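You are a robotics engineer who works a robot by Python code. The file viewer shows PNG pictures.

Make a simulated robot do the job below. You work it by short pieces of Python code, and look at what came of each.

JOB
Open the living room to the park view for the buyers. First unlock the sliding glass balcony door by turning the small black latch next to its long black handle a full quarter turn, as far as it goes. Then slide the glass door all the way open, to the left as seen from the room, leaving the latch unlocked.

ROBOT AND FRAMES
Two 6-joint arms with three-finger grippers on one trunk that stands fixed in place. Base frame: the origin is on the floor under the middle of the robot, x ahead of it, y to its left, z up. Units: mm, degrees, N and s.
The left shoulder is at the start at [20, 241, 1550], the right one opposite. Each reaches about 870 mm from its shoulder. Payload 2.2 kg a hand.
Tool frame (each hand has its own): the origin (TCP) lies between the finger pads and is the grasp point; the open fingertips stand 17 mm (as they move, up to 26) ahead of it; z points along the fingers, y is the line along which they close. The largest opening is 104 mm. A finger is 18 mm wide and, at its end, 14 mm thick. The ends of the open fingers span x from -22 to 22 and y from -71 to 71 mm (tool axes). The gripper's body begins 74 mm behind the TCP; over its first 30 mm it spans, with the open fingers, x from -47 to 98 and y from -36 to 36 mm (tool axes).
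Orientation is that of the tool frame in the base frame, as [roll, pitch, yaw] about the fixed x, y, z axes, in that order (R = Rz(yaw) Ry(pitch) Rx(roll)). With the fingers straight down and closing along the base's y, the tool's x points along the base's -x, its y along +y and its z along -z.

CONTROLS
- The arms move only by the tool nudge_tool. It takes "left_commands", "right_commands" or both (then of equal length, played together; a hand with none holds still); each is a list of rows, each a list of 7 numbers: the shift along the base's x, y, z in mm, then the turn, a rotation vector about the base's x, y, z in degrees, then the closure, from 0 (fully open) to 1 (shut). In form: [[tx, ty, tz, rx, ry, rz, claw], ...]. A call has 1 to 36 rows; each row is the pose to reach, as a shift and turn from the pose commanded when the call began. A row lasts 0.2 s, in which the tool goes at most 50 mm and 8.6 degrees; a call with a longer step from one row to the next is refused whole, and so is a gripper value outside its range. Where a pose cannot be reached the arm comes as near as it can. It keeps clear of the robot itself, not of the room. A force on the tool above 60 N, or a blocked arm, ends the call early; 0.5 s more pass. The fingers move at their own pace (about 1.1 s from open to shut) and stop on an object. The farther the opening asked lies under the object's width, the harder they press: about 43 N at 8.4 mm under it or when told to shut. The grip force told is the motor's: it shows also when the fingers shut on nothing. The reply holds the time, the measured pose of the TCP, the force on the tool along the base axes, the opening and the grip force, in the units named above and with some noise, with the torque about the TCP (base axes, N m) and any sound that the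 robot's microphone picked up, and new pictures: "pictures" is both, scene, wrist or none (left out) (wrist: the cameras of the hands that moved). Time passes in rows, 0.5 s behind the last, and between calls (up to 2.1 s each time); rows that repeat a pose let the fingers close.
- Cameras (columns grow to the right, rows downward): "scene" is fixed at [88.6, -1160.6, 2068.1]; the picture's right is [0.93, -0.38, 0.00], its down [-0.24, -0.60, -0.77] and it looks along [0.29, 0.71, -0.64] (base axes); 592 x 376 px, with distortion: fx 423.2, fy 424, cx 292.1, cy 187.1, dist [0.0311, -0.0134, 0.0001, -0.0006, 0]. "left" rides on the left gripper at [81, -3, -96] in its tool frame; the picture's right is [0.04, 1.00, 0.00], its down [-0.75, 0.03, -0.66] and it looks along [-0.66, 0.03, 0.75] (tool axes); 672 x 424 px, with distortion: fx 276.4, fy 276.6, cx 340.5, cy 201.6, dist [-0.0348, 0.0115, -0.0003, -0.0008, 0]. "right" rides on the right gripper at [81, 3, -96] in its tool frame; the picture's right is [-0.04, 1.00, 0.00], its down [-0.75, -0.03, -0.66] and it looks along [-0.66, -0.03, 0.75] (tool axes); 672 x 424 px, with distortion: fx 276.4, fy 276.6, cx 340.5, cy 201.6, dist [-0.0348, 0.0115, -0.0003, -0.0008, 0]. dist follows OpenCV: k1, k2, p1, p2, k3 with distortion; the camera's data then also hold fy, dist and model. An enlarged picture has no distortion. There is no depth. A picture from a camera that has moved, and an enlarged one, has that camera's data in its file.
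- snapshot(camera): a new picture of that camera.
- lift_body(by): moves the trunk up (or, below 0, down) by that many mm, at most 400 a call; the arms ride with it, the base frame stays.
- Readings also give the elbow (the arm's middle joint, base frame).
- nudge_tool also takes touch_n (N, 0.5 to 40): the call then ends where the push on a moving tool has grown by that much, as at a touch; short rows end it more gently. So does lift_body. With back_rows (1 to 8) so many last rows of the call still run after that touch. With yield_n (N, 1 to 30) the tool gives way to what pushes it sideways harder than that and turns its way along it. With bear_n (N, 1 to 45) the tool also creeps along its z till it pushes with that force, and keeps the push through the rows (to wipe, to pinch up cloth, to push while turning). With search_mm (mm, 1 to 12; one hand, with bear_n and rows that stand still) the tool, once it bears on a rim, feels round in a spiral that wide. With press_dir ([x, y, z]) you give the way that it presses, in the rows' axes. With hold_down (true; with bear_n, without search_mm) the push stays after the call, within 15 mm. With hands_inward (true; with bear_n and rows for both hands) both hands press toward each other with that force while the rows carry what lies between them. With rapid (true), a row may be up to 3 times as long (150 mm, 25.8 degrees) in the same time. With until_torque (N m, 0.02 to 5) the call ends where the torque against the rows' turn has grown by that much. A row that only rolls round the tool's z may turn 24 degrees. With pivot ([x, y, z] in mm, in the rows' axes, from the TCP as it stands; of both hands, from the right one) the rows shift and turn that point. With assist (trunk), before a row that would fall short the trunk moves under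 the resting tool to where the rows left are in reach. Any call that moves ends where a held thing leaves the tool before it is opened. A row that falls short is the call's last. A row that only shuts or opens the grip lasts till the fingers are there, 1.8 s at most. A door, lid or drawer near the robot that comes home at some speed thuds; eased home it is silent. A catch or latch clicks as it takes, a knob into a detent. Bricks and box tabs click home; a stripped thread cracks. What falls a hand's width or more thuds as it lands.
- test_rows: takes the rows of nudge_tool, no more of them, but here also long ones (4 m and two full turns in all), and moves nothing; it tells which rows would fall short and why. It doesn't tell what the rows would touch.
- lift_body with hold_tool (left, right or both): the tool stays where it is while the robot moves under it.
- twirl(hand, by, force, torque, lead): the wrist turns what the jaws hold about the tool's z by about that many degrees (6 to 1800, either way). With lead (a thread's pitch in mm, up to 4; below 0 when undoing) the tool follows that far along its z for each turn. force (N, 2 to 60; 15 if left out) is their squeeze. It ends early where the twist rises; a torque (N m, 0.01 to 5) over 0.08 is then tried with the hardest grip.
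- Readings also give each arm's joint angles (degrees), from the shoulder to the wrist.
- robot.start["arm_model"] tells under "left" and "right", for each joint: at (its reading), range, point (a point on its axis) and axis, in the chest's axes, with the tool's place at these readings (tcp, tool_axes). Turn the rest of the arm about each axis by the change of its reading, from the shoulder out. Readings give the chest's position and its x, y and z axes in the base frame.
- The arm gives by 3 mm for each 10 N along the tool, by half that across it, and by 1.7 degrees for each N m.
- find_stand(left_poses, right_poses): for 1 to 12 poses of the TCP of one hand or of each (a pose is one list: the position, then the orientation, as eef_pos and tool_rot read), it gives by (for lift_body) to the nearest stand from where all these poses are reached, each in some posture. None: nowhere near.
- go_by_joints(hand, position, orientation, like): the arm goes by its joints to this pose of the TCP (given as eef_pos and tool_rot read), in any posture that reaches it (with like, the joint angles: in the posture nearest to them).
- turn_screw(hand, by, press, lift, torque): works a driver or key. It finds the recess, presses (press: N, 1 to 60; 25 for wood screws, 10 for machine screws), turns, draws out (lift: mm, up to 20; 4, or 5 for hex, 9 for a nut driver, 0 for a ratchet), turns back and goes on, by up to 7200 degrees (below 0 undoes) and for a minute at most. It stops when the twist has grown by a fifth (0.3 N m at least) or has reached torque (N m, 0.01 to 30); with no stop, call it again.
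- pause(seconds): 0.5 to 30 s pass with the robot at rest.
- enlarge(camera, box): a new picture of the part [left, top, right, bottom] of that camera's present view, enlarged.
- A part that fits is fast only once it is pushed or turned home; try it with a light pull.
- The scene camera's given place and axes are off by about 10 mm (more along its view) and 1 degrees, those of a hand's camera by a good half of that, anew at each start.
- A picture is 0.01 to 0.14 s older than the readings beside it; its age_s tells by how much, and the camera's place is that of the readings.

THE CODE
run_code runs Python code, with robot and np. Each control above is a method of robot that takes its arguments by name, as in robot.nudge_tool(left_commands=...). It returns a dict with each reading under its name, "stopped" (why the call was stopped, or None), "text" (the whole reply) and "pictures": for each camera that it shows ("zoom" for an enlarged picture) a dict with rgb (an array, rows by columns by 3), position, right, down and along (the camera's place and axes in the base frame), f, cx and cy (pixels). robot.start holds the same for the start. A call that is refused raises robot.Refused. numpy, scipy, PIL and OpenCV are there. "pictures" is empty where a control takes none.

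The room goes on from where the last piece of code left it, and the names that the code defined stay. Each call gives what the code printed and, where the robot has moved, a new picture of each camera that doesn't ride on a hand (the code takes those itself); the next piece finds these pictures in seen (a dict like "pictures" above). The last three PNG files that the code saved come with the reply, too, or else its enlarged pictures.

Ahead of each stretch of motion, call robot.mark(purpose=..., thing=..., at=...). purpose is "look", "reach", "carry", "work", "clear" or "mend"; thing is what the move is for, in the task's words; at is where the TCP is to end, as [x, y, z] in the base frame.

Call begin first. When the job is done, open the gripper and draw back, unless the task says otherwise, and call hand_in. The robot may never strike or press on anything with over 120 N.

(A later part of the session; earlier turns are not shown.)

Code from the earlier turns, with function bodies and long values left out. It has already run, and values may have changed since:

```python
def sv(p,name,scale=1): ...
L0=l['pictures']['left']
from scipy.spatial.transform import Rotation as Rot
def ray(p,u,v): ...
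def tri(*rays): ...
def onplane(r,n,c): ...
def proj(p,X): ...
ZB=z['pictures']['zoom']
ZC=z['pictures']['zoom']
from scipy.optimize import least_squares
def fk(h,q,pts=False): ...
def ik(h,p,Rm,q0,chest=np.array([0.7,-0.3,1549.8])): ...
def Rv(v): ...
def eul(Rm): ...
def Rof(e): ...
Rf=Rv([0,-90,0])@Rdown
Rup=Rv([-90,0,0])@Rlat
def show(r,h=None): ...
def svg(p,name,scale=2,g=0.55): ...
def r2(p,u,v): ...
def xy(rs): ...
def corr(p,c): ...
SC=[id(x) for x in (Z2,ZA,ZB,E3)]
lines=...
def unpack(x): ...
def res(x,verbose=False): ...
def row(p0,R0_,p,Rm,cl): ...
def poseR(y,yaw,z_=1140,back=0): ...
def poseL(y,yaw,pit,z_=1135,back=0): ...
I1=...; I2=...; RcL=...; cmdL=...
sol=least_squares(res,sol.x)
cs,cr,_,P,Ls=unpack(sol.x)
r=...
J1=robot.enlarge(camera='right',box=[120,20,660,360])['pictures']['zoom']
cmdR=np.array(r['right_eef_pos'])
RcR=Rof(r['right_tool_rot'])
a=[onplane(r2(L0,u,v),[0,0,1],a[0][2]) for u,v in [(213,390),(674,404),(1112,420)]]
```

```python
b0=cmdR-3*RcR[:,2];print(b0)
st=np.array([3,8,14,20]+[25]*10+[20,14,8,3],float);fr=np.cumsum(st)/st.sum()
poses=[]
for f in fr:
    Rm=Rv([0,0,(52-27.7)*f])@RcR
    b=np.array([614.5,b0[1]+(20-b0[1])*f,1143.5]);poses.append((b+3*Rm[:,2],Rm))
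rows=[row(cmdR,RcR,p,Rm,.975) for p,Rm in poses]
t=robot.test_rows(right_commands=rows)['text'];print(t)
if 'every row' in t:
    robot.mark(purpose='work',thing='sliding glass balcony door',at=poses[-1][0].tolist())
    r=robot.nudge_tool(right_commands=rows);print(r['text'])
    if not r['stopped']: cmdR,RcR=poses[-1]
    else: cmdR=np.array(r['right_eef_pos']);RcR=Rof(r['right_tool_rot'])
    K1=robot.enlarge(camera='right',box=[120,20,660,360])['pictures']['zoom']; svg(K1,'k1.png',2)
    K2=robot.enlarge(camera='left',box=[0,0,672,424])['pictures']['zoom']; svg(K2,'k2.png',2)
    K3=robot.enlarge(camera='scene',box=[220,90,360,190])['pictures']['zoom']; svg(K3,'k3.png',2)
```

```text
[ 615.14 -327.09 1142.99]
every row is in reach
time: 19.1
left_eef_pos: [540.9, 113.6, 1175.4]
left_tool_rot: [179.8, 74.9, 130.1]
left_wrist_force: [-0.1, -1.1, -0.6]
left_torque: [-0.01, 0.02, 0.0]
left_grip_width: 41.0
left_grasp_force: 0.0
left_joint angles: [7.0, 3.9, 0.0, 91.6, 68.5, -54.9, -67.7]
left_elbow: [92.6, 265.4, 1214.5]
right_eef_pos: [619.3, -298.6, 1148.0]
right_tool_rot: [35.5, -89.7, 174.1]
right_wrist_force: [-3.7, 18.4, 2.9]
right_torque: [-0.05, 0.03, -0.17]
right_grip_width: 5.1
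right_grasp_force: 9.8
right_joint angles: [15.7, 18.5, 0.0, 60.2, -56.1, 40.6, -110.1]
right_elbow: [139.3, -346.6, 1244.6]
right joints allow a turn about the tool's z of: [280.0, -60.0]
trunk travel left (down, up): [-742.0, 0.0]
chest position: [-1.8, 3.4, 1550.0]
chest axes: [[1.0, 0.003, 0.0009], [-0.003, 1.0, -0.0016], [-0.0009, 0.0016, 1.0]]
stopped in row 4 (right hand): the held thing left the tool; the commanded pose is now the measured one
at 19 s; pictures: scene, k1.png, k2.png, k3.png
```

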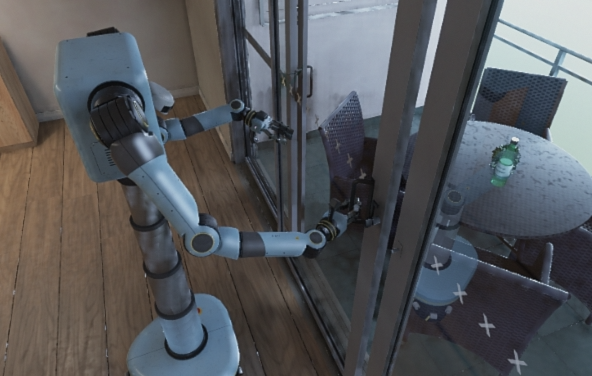

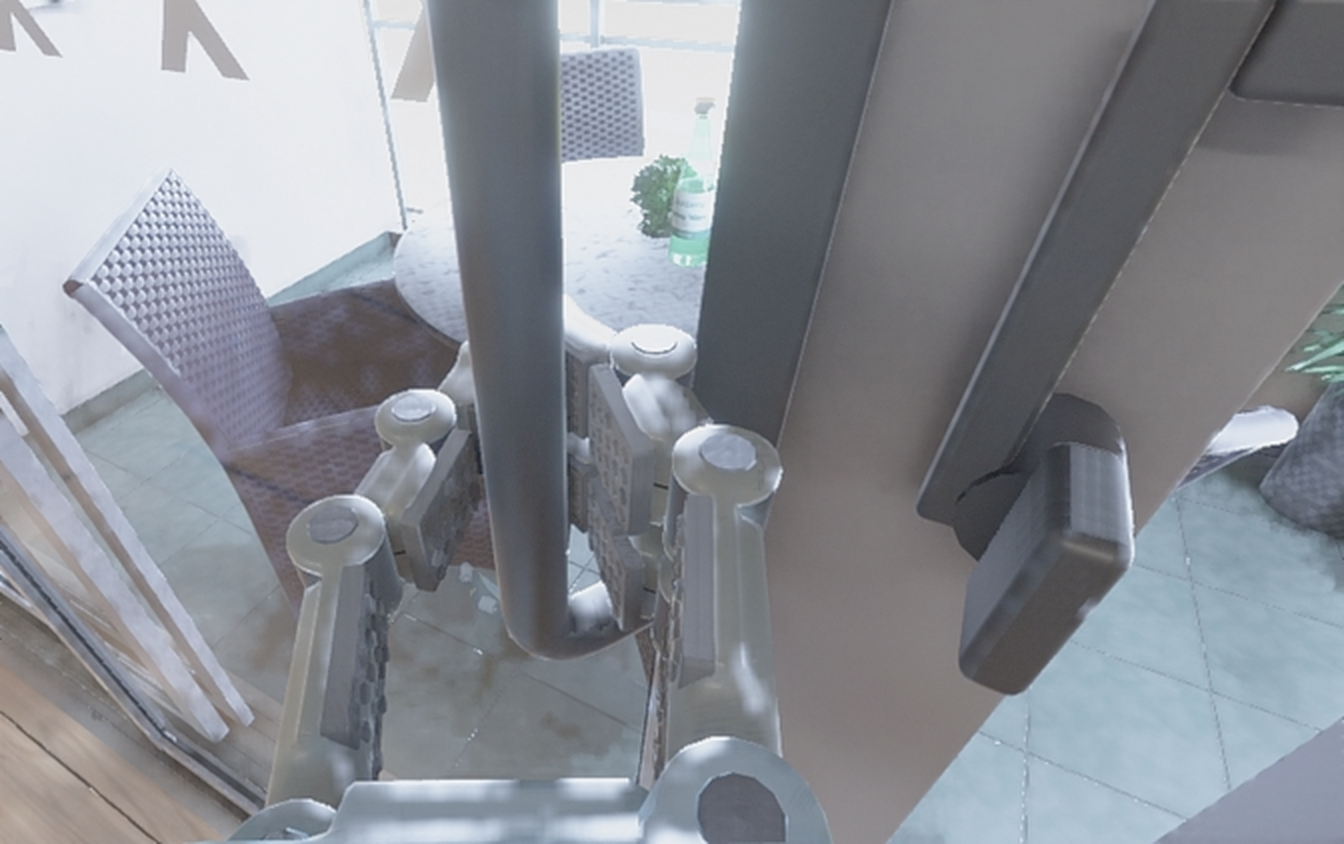

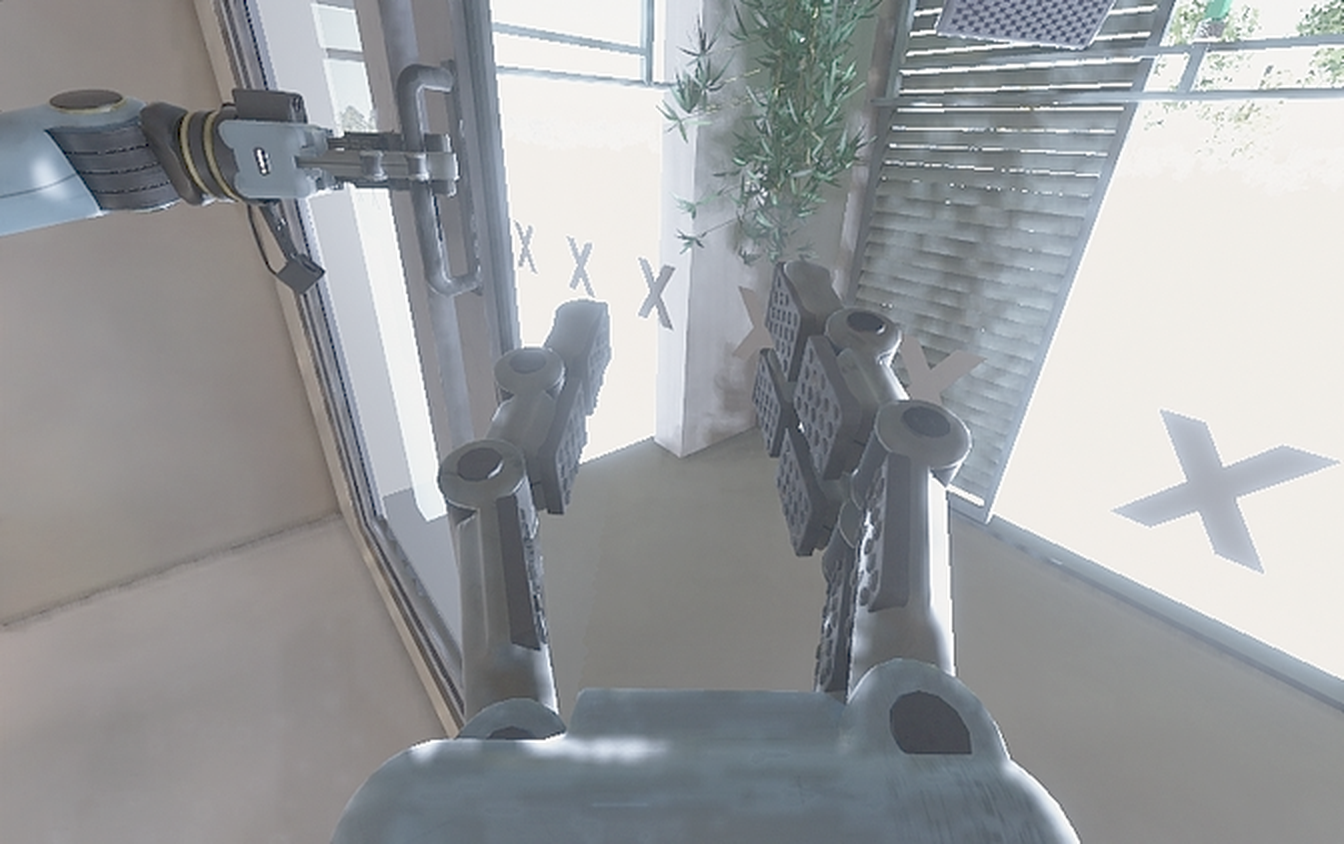

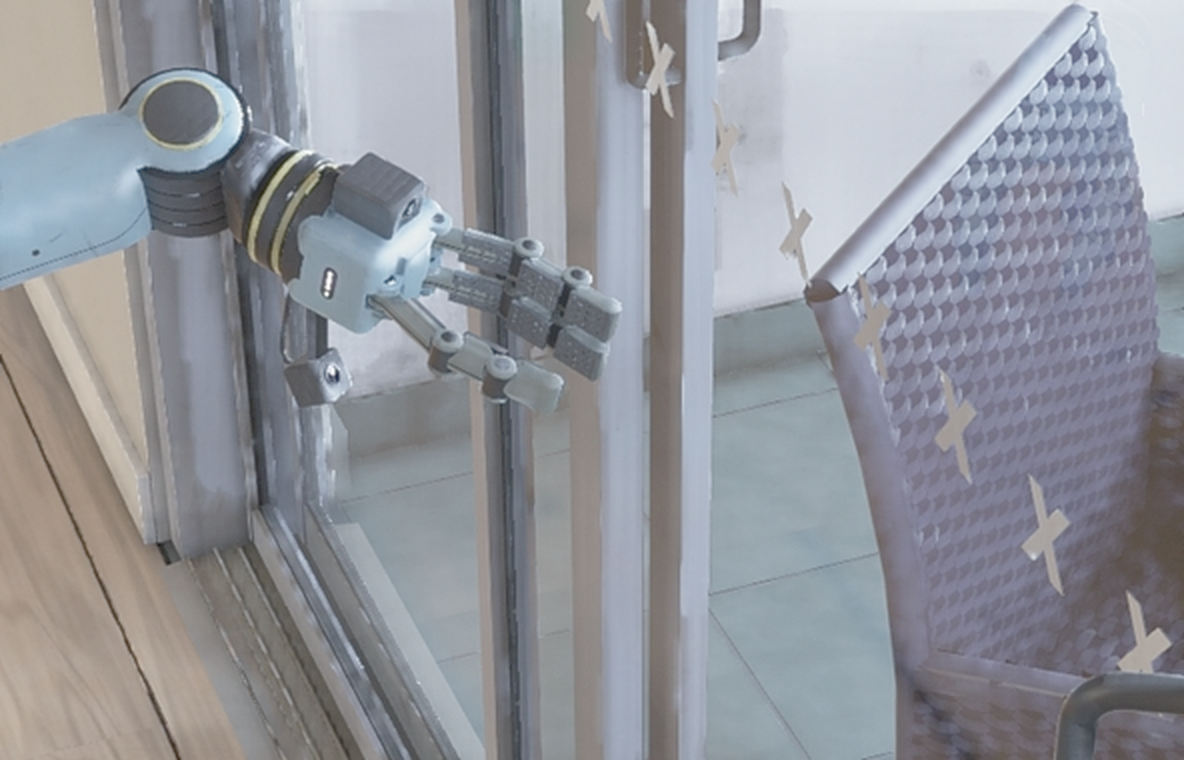

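```python
yaw0=np.degrees(np.arctan2(RcR[1,2],RcR[0,2]));b0=cmdR-4*RcR[:,2];print(b0,yaw0)
st=np.array([3,7,12,17,21]+[23]*9+[20,15,11,7,3],float);fr=np.cumsum(st)/st.sum()
poses=[]
for f in fr:
    Rm=Rv([0,0,(52-yaw0)*f])@RcR
    b=np.array([614.5,b0[1]+(20-b0[1])*f,1145]);poses.append((b+3*Rm[:,2],Rm))
rows=[row(cmdR,RcR,p,Rm,.86) for p,Rm in poses]
t=robot.test_rows(right_commands=rows)['text'];print(t)
if 'every row' in t:
    robot.mark(purpose='work',thing='sliding glass balcony door',at=poses[-1][0].tolist())
    r=robot.nudge_tool(right_commands=rows);print(r['text'])
    if not r['stopped']: cmdR,RcR=poses[-1]
    else: cmdR=np.array(r['right_eef_pos']);RcR=Rof(r['right_tool_rot'])
    K1=robot.enlarge(camera='right',box=[120,20,660,360])['pictures']['zoom']; svg(K1,'k1.png',2)
    K2=robot.enlarge(camera='left',box=[0,0,672,424])['pictures']['zoom']; svg(K2,'k2.png',2)
    K3=robot.enlarge(camera='scene',box=[220,90,360,190])['pictures']['zoom']; svg(K3,'k3.png',2)
```

```text
[ 615.82 -300.58 1147.98] 29.600371306801495
every row is in reach
time: 23.2
left_eef_pos: [543.0, 107.3, 1175.5]
left_tool_rot: [179.6, 74.6, 129.8]
left_wrist_force: [-0.4, 0.5, 1.6]
left_torque: [0.03, -0.01, -0.01]
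left_grip_width: 41.0
left_grasp_force: 0.0
left_joint angles: [7.0, 4.0, 0.0, 91.7, 68.4, -54.8, -67.6]
left_elbow: [92.1, 265.7, 1214.6]
right_eef_pos: [620.5, 4.6, 1142.8]
right_tool_rot: [15.2, -89.8, -143.7]
right_wrist_force: [10.2, -15.8, -0.8]
right_torque: [0.15, 0.09, 0.31]
right_grip_width: 16.7
right_grasp_force: 4.2
right_joint angles: [24.7, -8.2, 0.0, 50.0, -83.5, 47.8, -110.6]
right_elbow: [188.9, -193.8, 1252.3]
right joints allow a turn about the tool's z of: [280.0, -60.0]
trunk travel left (down, up): [-742.0, 0.0]
chest position: [2.9, -2.6, 1549.9]
chest axes: [[1.0, -0.0004, -0.0009], [0.0004, 1.0, 0.0018], [0.0009, -0.0018, 1.0]]
at 23 s; pictures: scene, k1.png, k2.png, k3.png
```

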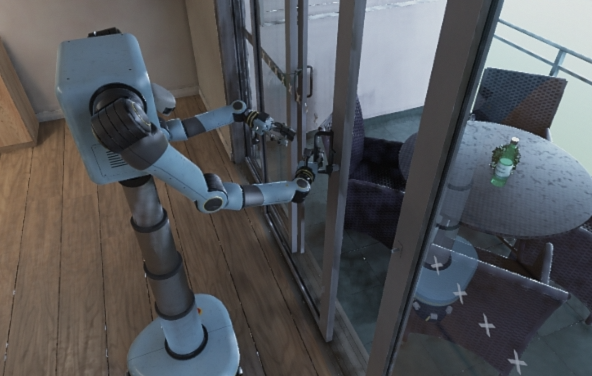

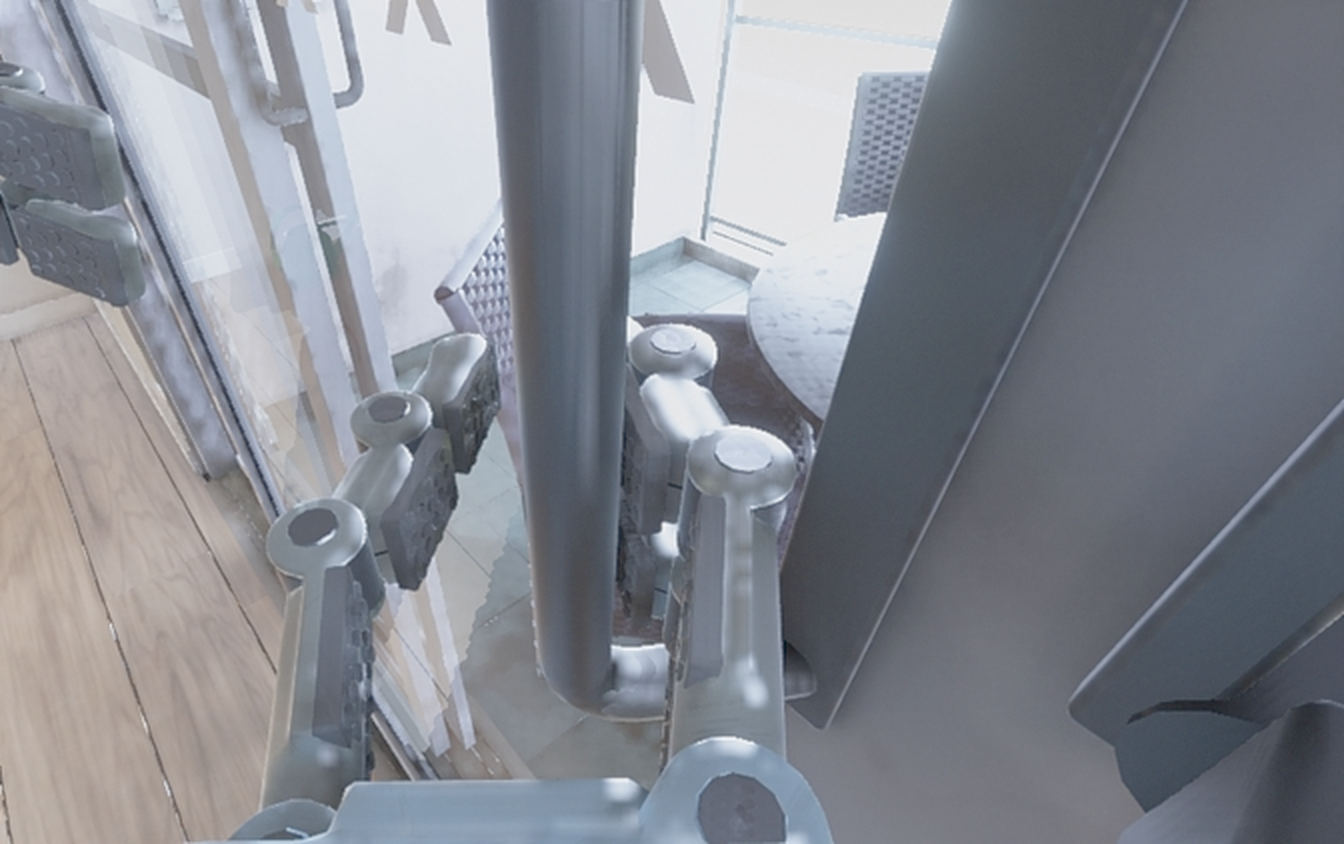

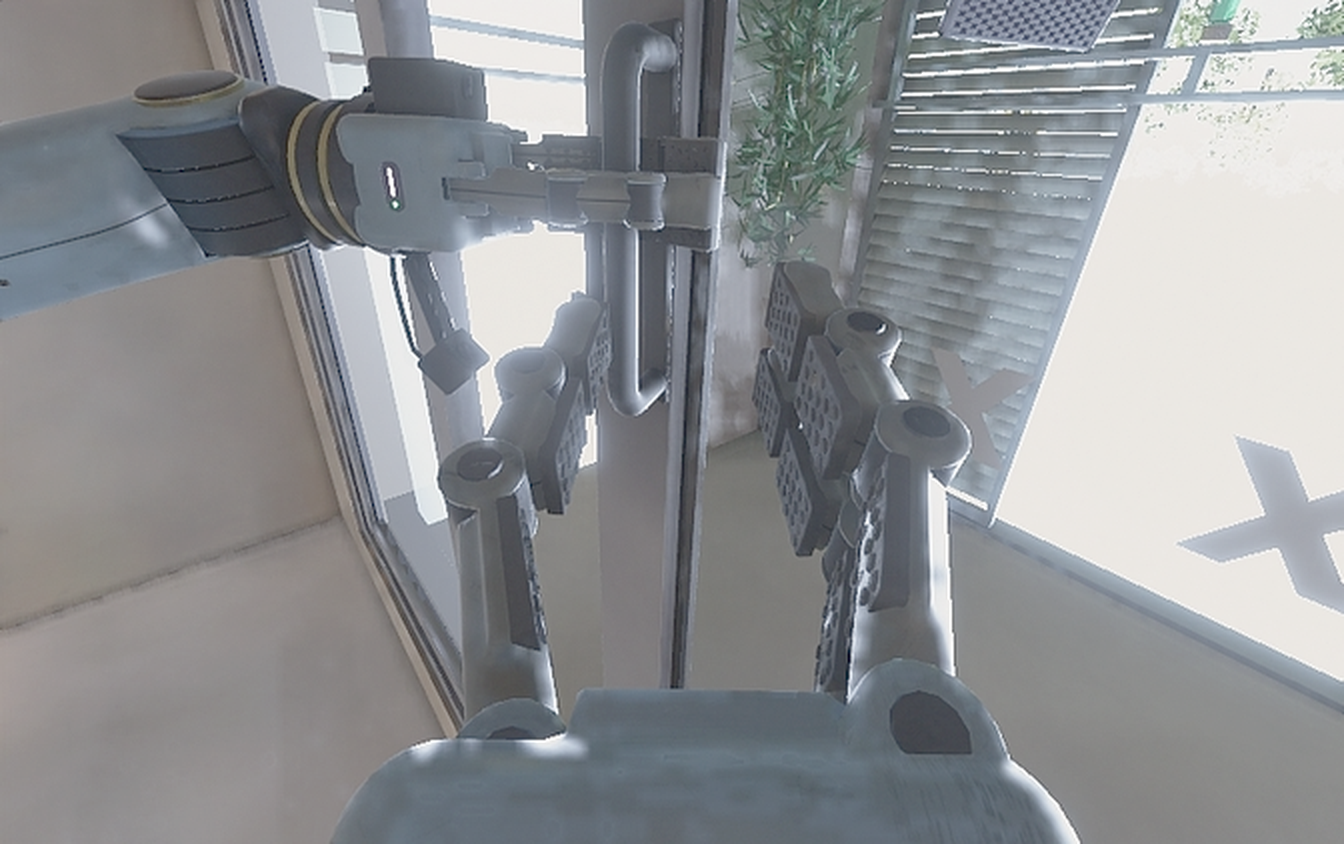

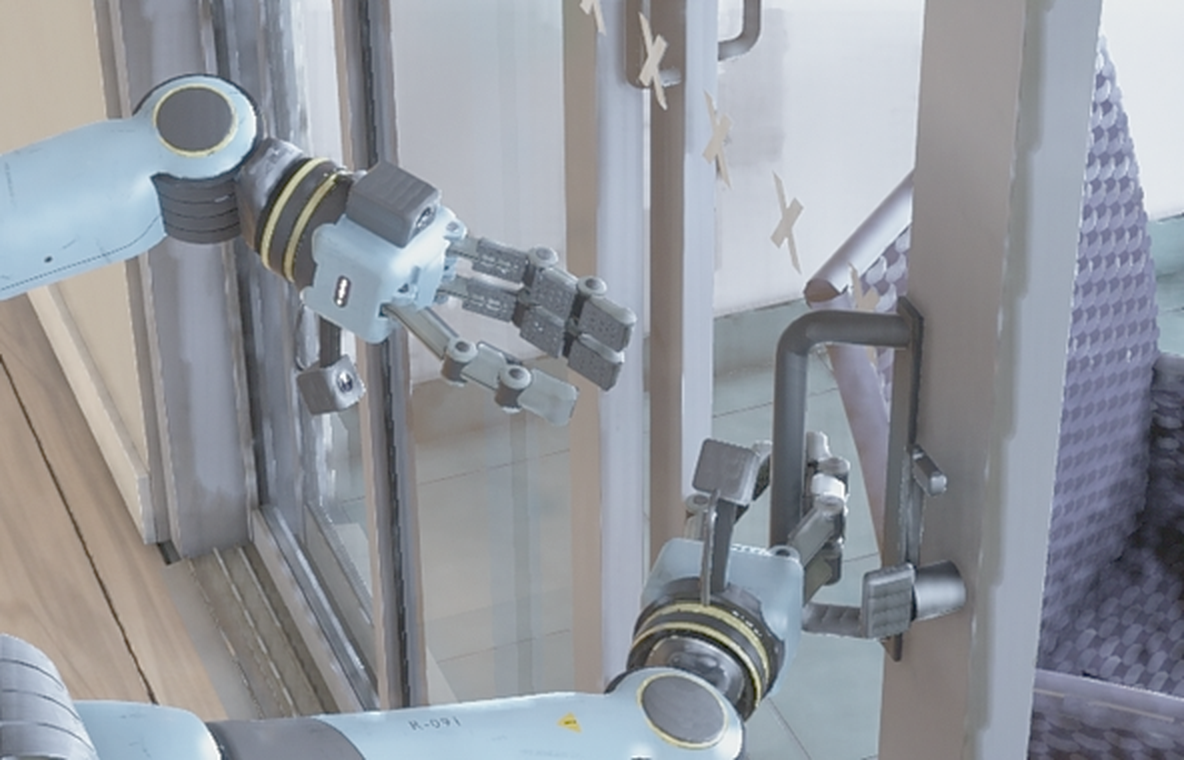

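```python
rs=[r2(corr(K1,cr),566,5),r2(corr(K1,cr),572,500),r2(K2,622,100),r2(K2,623,350),r2(corr(K3,cs),790,420)]
print(xy(rs)); print([onplane(x,[1,0,0],615) for x in rs])
print('plate',onplane(r2(corr(K1,cr),826,728),[1,0,0],658.7),onplane(r2(corr(K3,cs),899,660),[1,0,0],658.7),P['plateLR'])
print(cmdR,np.degrees(np.arctan2(*Rof(r['right_tool_rot'])[[1,0],2])))
```

```text
(array([616.16, -18.87]), array([ 0.03, -0.05, -0.2 ,  0.2 ,  0.02]))
[array([ 615.  ,  -20.31, 1218.42]), array([ 615.  ,  -20.18, 1148.88]), array([ 615.  ,  -16.89, 1107.28]), array([ 615.  ,  -17.57, 1217.38]), array([ 615.  ,  -21.41, 1203.39])]
plate [ 658.7   -59.58 1074.49] [ 658.7   -62.68 1076.45] [ 659.   -412.03 1070.92]
[ 616.35   22.36 1145.01] 51.50008831996452
at 23 s; pictures: none, as the robot has not moved
```

```python
bar=np.array([616.,-19.])
m=np.array(r['right_eef_pos']);m[2]=1145;tR=RcR[:,2];nR=np.array([-tR[1],tR[0],0])
p0=m-7*nR
wayR=[(p0-3*tR,52,.72),(p0-10*tR,52,.6),(p0-28*tR,52,.6),(p0-55*tR,52,.6),(p0-85*tR+8*nR,51,.6),([548,-86,1145],48,.5),([532,-116,1145],44,.4),([519,-148,1145],40,.3),([510,-180,1145],36,.2),([504,-208,1145],33,.1),([501,-228,1145],31,0),([500,-236,1145],30,0)]
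wayR=[(np.array(p,float),Rv([0,0,a])@Rup,c) for p,a,c in wayR]
rowsR=[row(cmdR,RcR,*w) for w in wayR]
gL,RgL=poseL(bar[1],-58,15,1145,back=5);tL=RgL[:,2]
d0=cmdL-gL;al=d0@tL;lat=d0-al*tL;print(gL,al,lat)
fa=[0,0,0,.03,.1,.22,.38,.55,.72,.86,.96,1];fl=[0,0,0,.15,.4,.7,.9,1,1,1,1,1]
rowsL=[row(cmdL,RcL,gL+al*tL*(1-a)+lat*(1-l),Rv([0,0,-8*l])@RcL,.6) for a,l in zip(fa,fl)]
t=robot.test_rows(left_commands=rowsL,right_commands=rowsR)['text'];print(t)
if 'every row' in t:
    robot.mark(purpose='reach',thing='long black handle',at=gL.tolist())
    r=robot.nudge_tool(left_commands=rowsL,right_commands=rowsR);print(r['text'])
    cmdR,RcR=wayR[-1][:2];cmdL,RcL=gL,RgL
    M1=robot.enlarge(camera='left',box=[120,20,560,298])['pictures']['zoom']; svg(M1,'m1.png',2,.8)
    M2=robot.enlarge(camera='right',box=[0,0,400,252])['pictures']['zoom']; svg(M2,'m2.png',2)
    M3=robot.enlarge(camera='scene',box=[260,105,360,180])['pictures']['zoom']; svg(M3,'m3.png',2)
```

```text
[ 610.88  -10.81 1147.59] -140.18336849354318 [ 3.68  4.77 -7.81]
every row is in reach
time: 26.2
left_eef_pos: [611.4, -8.9, 1147.9]
left_tool_rot: [-179.7, 74.6, 122.4]
left_wrist_force: [-0.1, 0.6, -0.7]
left_torque: [-0.01, -0.03, 0.01]
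left_grip_width: 41.0
left_grasp_force: 0.0
left_joint angles: [24.5, -8.5, 0.0, 61.4, 66.1, -54.4, -83.4]
left_elbow: [190.6, 191.0, 1254.8]
right_eef_pos: [501.2, -246.6, 1144.8]
right_tool_rot: [175.4, -89.6, 34.4]
right_wrist_force: [-0.1, 0.1, 0.0]
right_torque: [-0.02, 0.01, 0.02]
right_grip_width: 103.4
right_grasp_force: 0.0
right_joint angles: [-7.5, 17.0, 0.0, 89.2, -59.7, 30.9, -105.6]
right_elbow: [5.4, -342.7, 1222.0]
left joints allow a turn about the tool's z of: [80.0, -250.0]
right joints allow a turn about the tool's z of: [280.0, -60.0]
trunk travel left (down, up): [-742.0, 0.0]
chest position: [0.0, -0.9, 1549.1]
chest axes: [[1.0, 0.0, 0.0005], [0.0, 1.0, 0.0001], [-0.0005, -0.0001, 1.0]]
at 26 s; pictures: scene, m1.png, m2.png, m3.png
```

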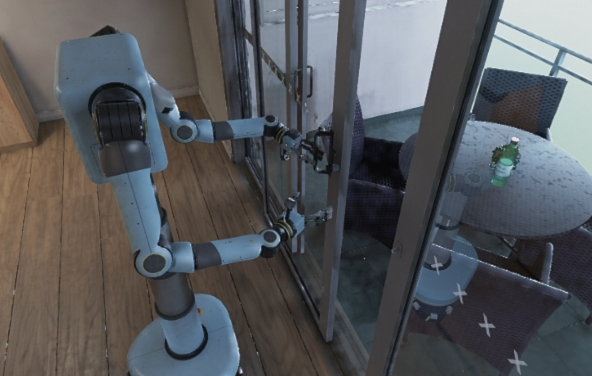

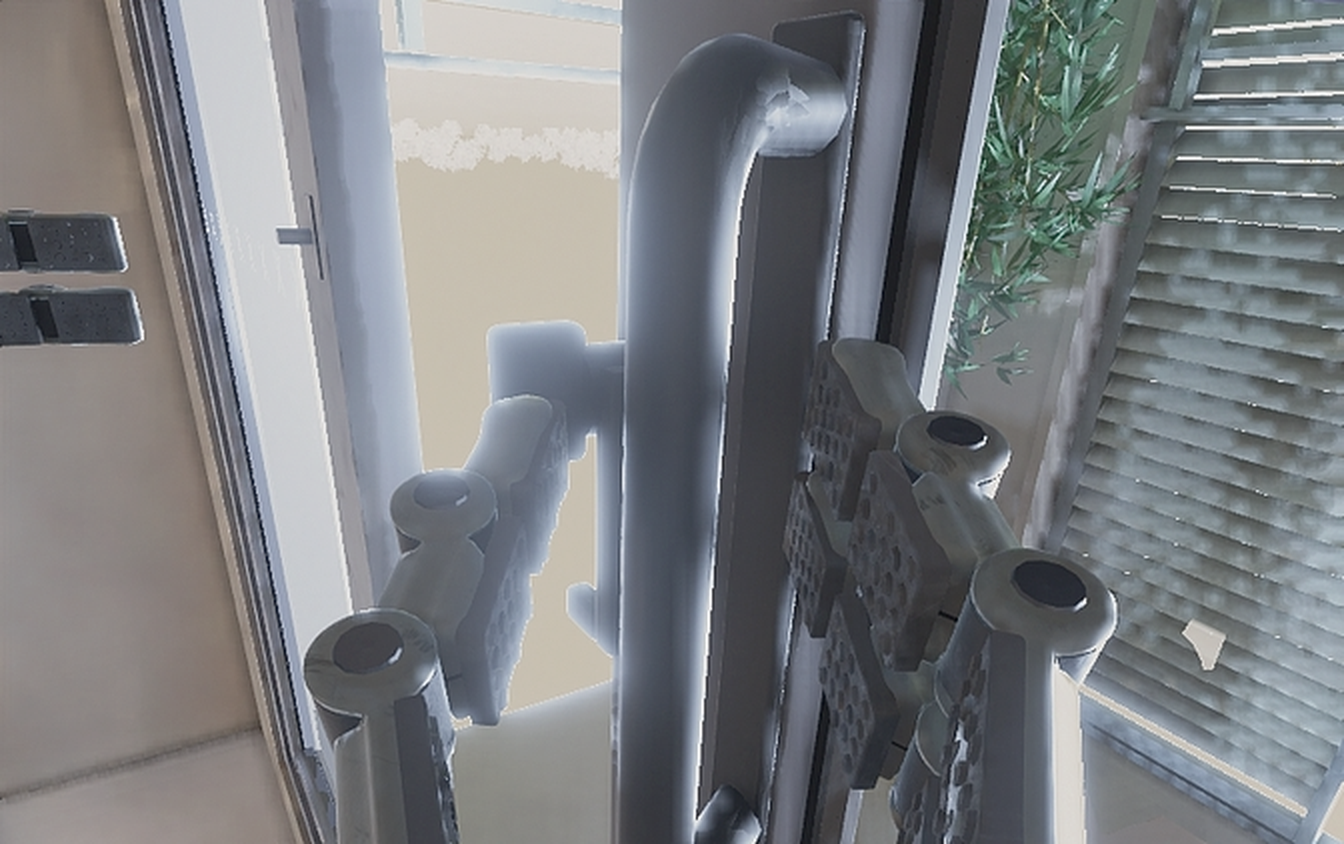

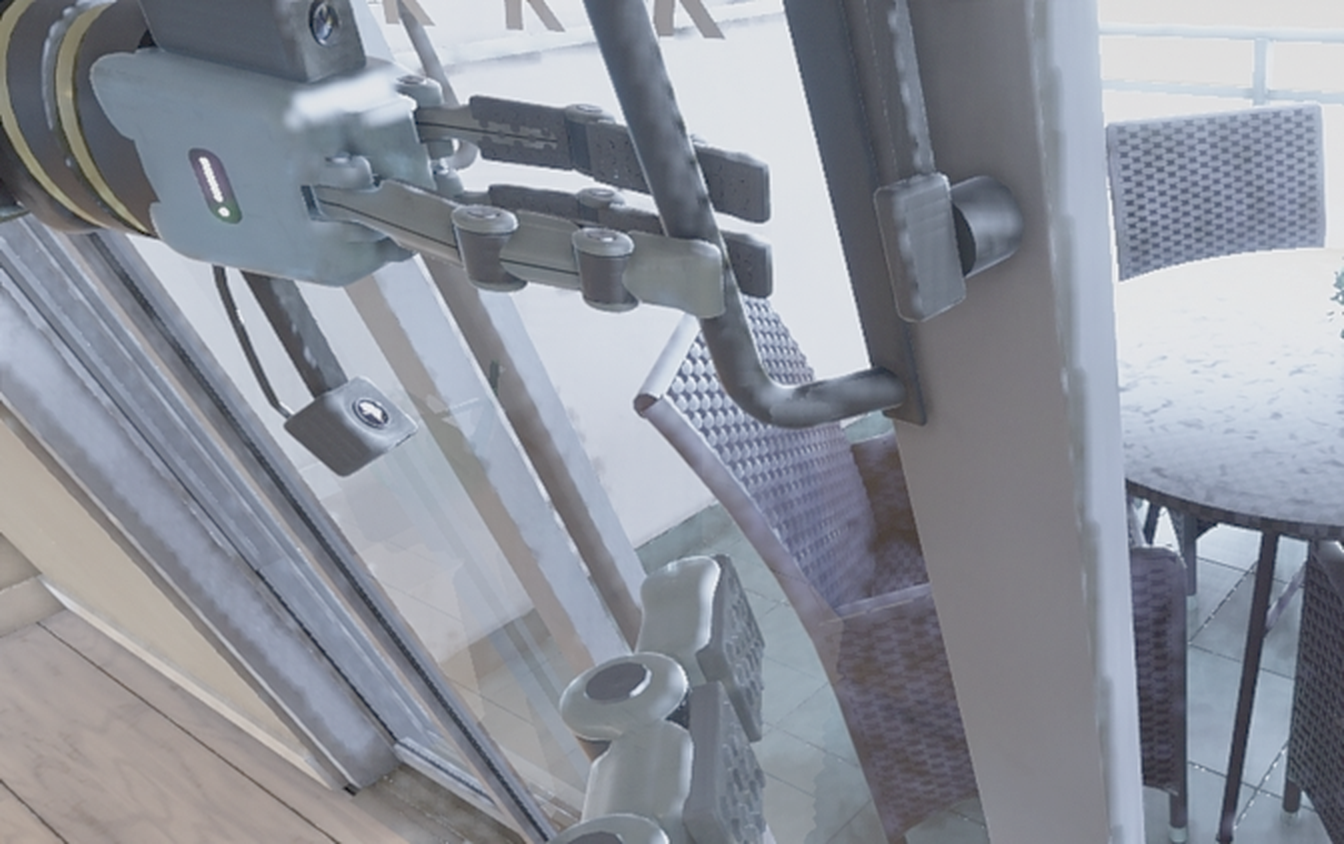

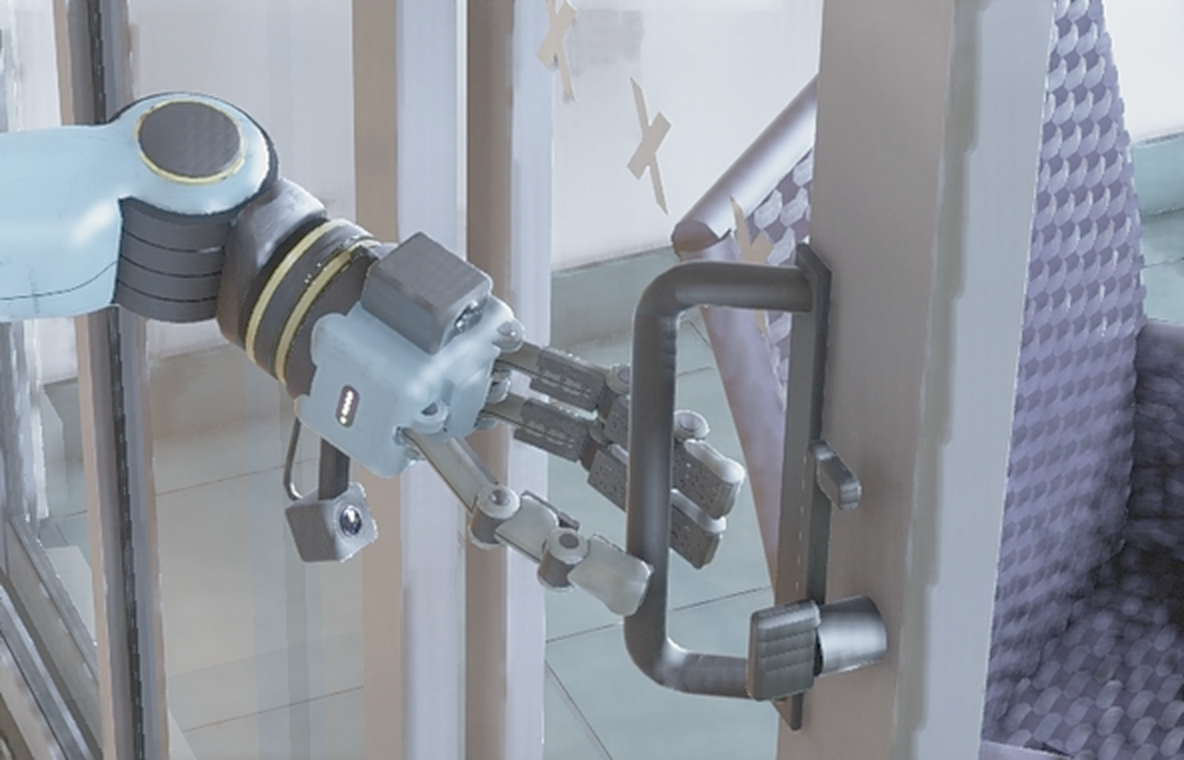

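```python
b,e=xy([r2(M1,678,300),r2(M1,662,700),r2(corr(M2,cr),617,5),r2(corr(M2,cr),670,170),r2(corr(M3,cs),651,420)]);print(b,e)
print('bar in tool',RcL.T@(np.r_[b,1145]-np.array(r['left_eef_pos'])))
d=3*RcL[:,2]
robot.mark(purpose='reach',thing='long black handle',at=(cmdL+d).tolist())
r=robot.nudge_tool(left_commands=[[*d,0,0,0,.78],[*d,0,0,0,1]]);show(r,'left');cmdL=cmdL+d
M1=robot.enlarge(camera='left',box=[120,20,560,298])['pictures']['zoom']; svg(M1,'m1.png',1,.8)
M2=robot.enlarge(camera='right',box=[100,0,320,139])['pictures']['zoom']; svg(M2,'m2.png',1)
```

```text
[615.83 -20.6 ] [-0.05 -0.13  0.88  0.01 -0.98]
bar in tool [-0.38 -2.44 12.61]
stopped None
time 27.1
left_eef_pos [610.3, -14.1, 1147.3]
left_tool_rot [179.8, 74.7, 121.4]
left_wrist_force [-2.7, -2.4, 0.3]
left_torque [0.08, -0.2, -0.06]
left_grip_width 12.9
left_grasp_force 42.9
left_joint angles [24.8, -8.8, 0.0, 60.8, 66.0, -54.1, -83.9]
left_elbow [190.8, 189.6, 1255.3]
left joints allow a turn about the tool's z of [80.0, -250.0]
trunk travel left (down, up) [-742.0, 0.0]
chest position [-0.5, -1.4, 1549.1]
at 27 s; pictures: scene, m1.png, m2.png
```

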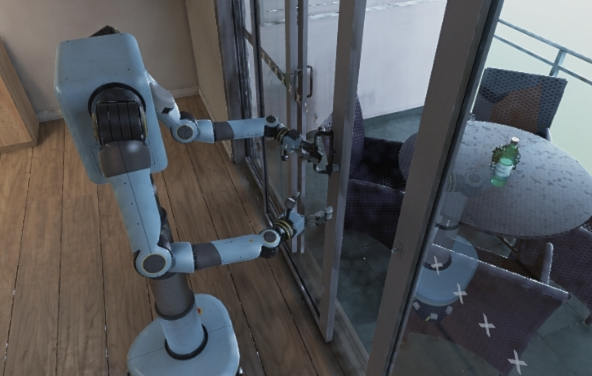

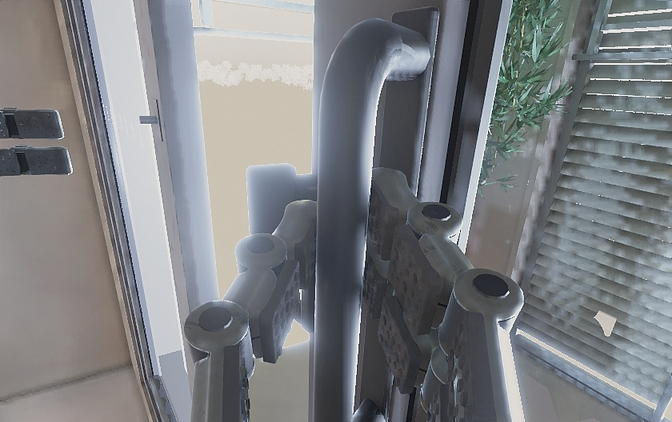

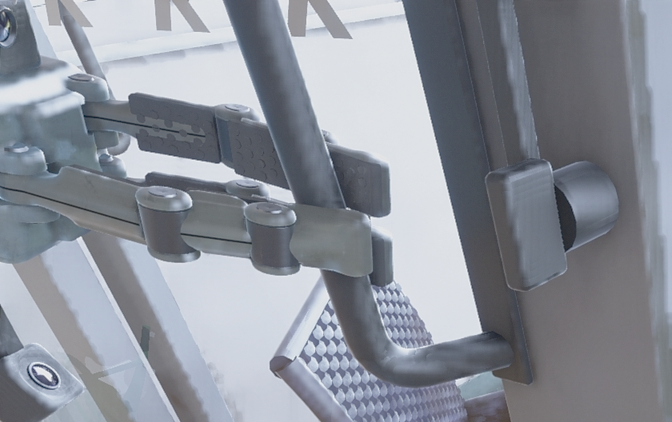

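```python
N1=robot.enlarge(camera='scene',box=[215,140,325,240])['pictures']['zoom']; svg(N1,'n1.png',2)
N2=robot.enlarge(camera='right',box=[70,190,230,330])['pictures']['zoom']; svg(N2,'n2.png',2)
N3=robot.snapshot(camera='right')['pictures']['right']; svg(N3,'n3.png',2,.7)
```

```text
at 27 s; pictures: n1.png, n2.png, n3.png
```

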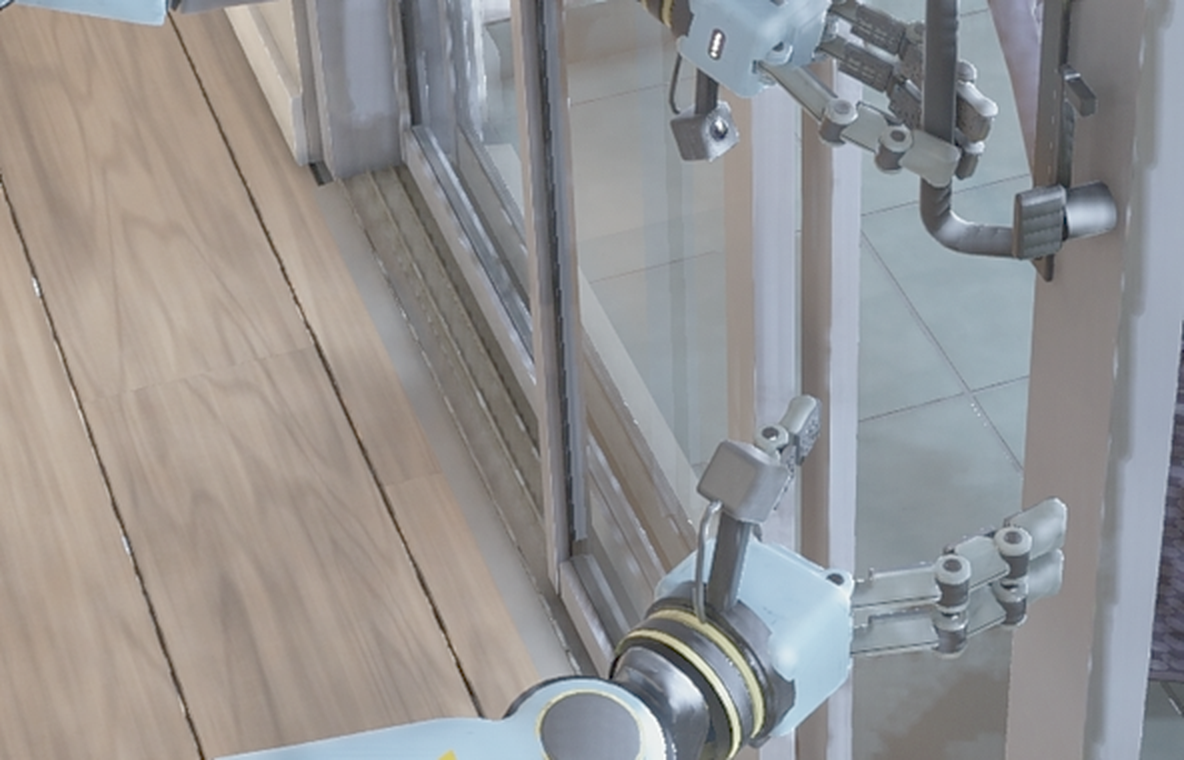

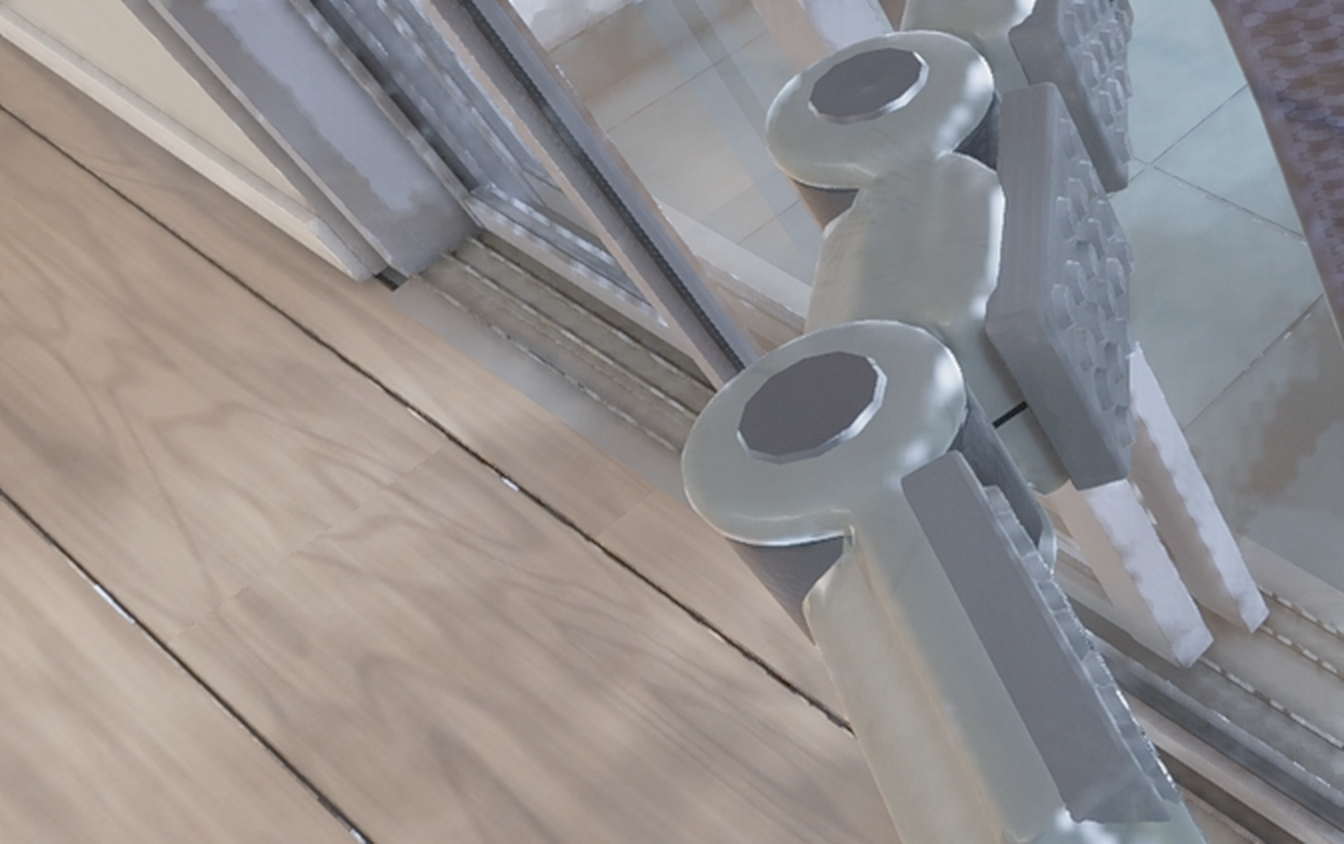

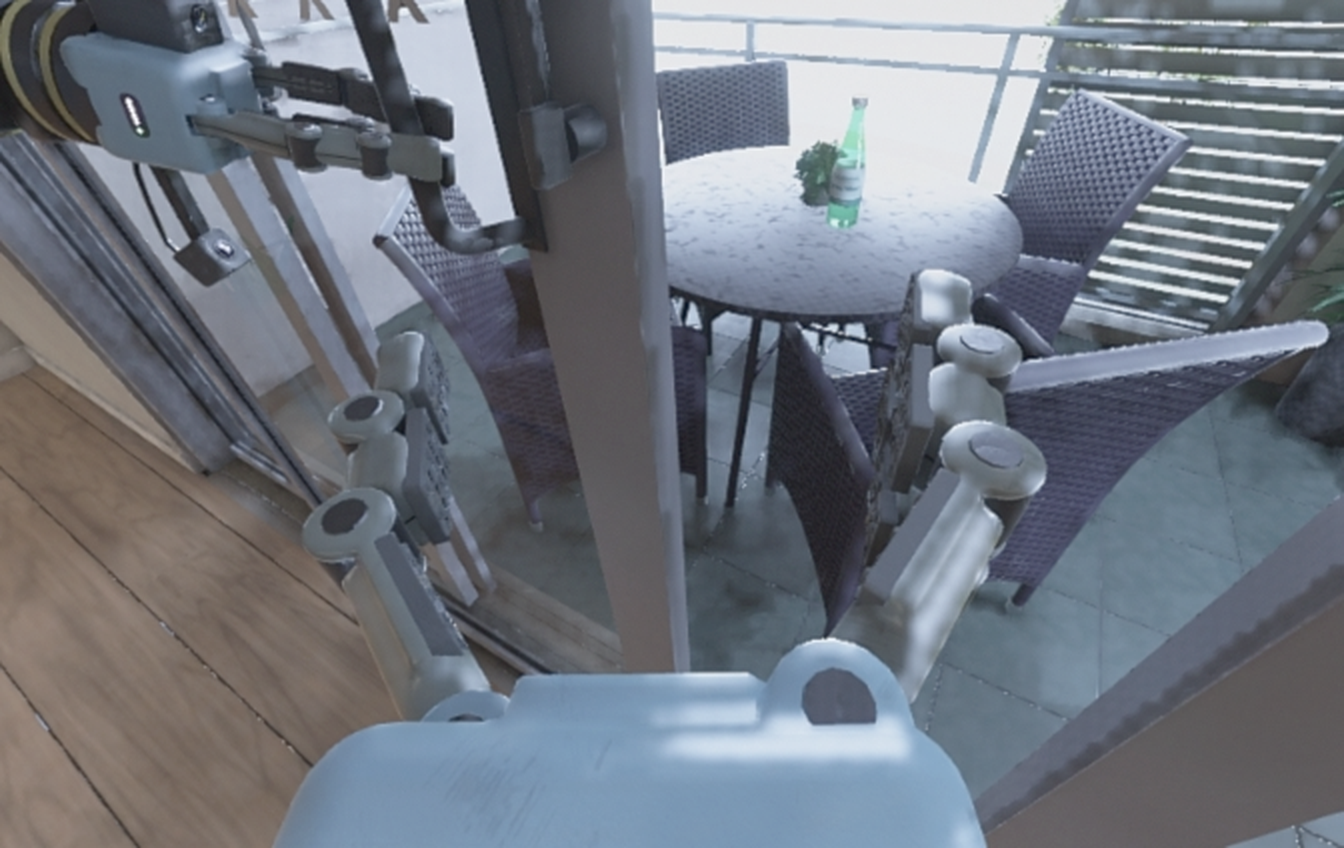

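```python
bL=np.array([615.5,-20.6,1145.]);off=RcL.T@(bL-cmdL);print(off)
off=np.array([0,0,8.])
def yawL(y): return np.interp(y,[-20,20,380,500,600,690],[-58,-57,-20,-6,7,21])
def PL(y):
    Rm=Rv([0,0,yawL(y)])@Rv([0,15,0])@Rf
    return np.array([615.,y,1145])-Rm@off,Rm
st=np.array([3,6,10,14,17]+[19]*16+[17,13,9,5,2],float);ys=-20.6+np.cumsum(st)/st.sum()*400.6
rows=[row(cmdL,RcL,*PL(y),1) for y in ys];print(np.array(rows[0]))
t=robot.test_rows(left_commands=rows+[row(cmdL,RcL,*PL(y),1) for y in range(420,710,40)])['text'];print(t)
if 'every row' in robot.test_rows(left_commands=rows)['text']:
    robot.mark(purpose='work',thing='sliding glass balcony door',at=PL(ys[-1])[0].tolist())
    r=robot.nudge_tool(left_commands=rows);print(r['text'])
    if not r['stopped']: cmdL,RcL=PL(ys[-1])
    else: cmdL=np.array(r['left_eef_pos']);RcL=Rof(r['left_tool_rot'])
    M1=robot.enlarge(camera='left',box=[120,20,560,298])['pictures']['zoom']; svg(M1,'m1.png',2,.8)
    M2=robot.enlarge(camera='scene',box=[210,50,340,190])['pictures']['zoom']; svg(M2,'m2.png',2)
```

```text
[-0.28 -1.27  8.05]
[-1.52  2.22  0.26  0.    0.    0.06  1.  ]
every row is in reach
time: 32.8
left_eef_pos: [611.4, 375.6, 1148.0]
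left_tool_rot: [177.2, 75.2, 156.5]
left_wrist_force: [8.0, -15.4, -0.3]
left_torque: [0.25, -0.41, -0.26]
left_grip_width: 13.0
left_grasp_force: 41.2
left_joint angles: [11.0, 26.4, 0.0, 72.4, 94.8, -29.5, -74.3]
left_elbow: [110.5, 395.1, 1254.4]
right_eef_pos: [502.8, -249.0, 1142.9]
right_tool_rot: [-167.0, -89.6, 16.7]
right_wrist_force: [-0.1, -0.6, -0.2]
right_torque: [-0.01, -0.01, 0.0]
right_grip_width: 103.4
right_grasp_force: 0.2
right_joint angles: [-7.5, 16.9, 0.0, 89.1, -59.8, 30.9, -105.6]
right_elbow: [7.2, -341.1, 1222.7]
left joints allow a turn about the tool's z of: [100.0, -240.0]
trunk travel left (down, up): [-742.0, 0.0]
chest position: [2.7, -3.5, 1550.6]
chest axes: [[1.0, -0.0005, -0.001], [0.0005, 1.0, 0.0017], [0.001, -0.0017, 1.0]]
at 33 s; pictures: scene, m1.png, m2.png
```

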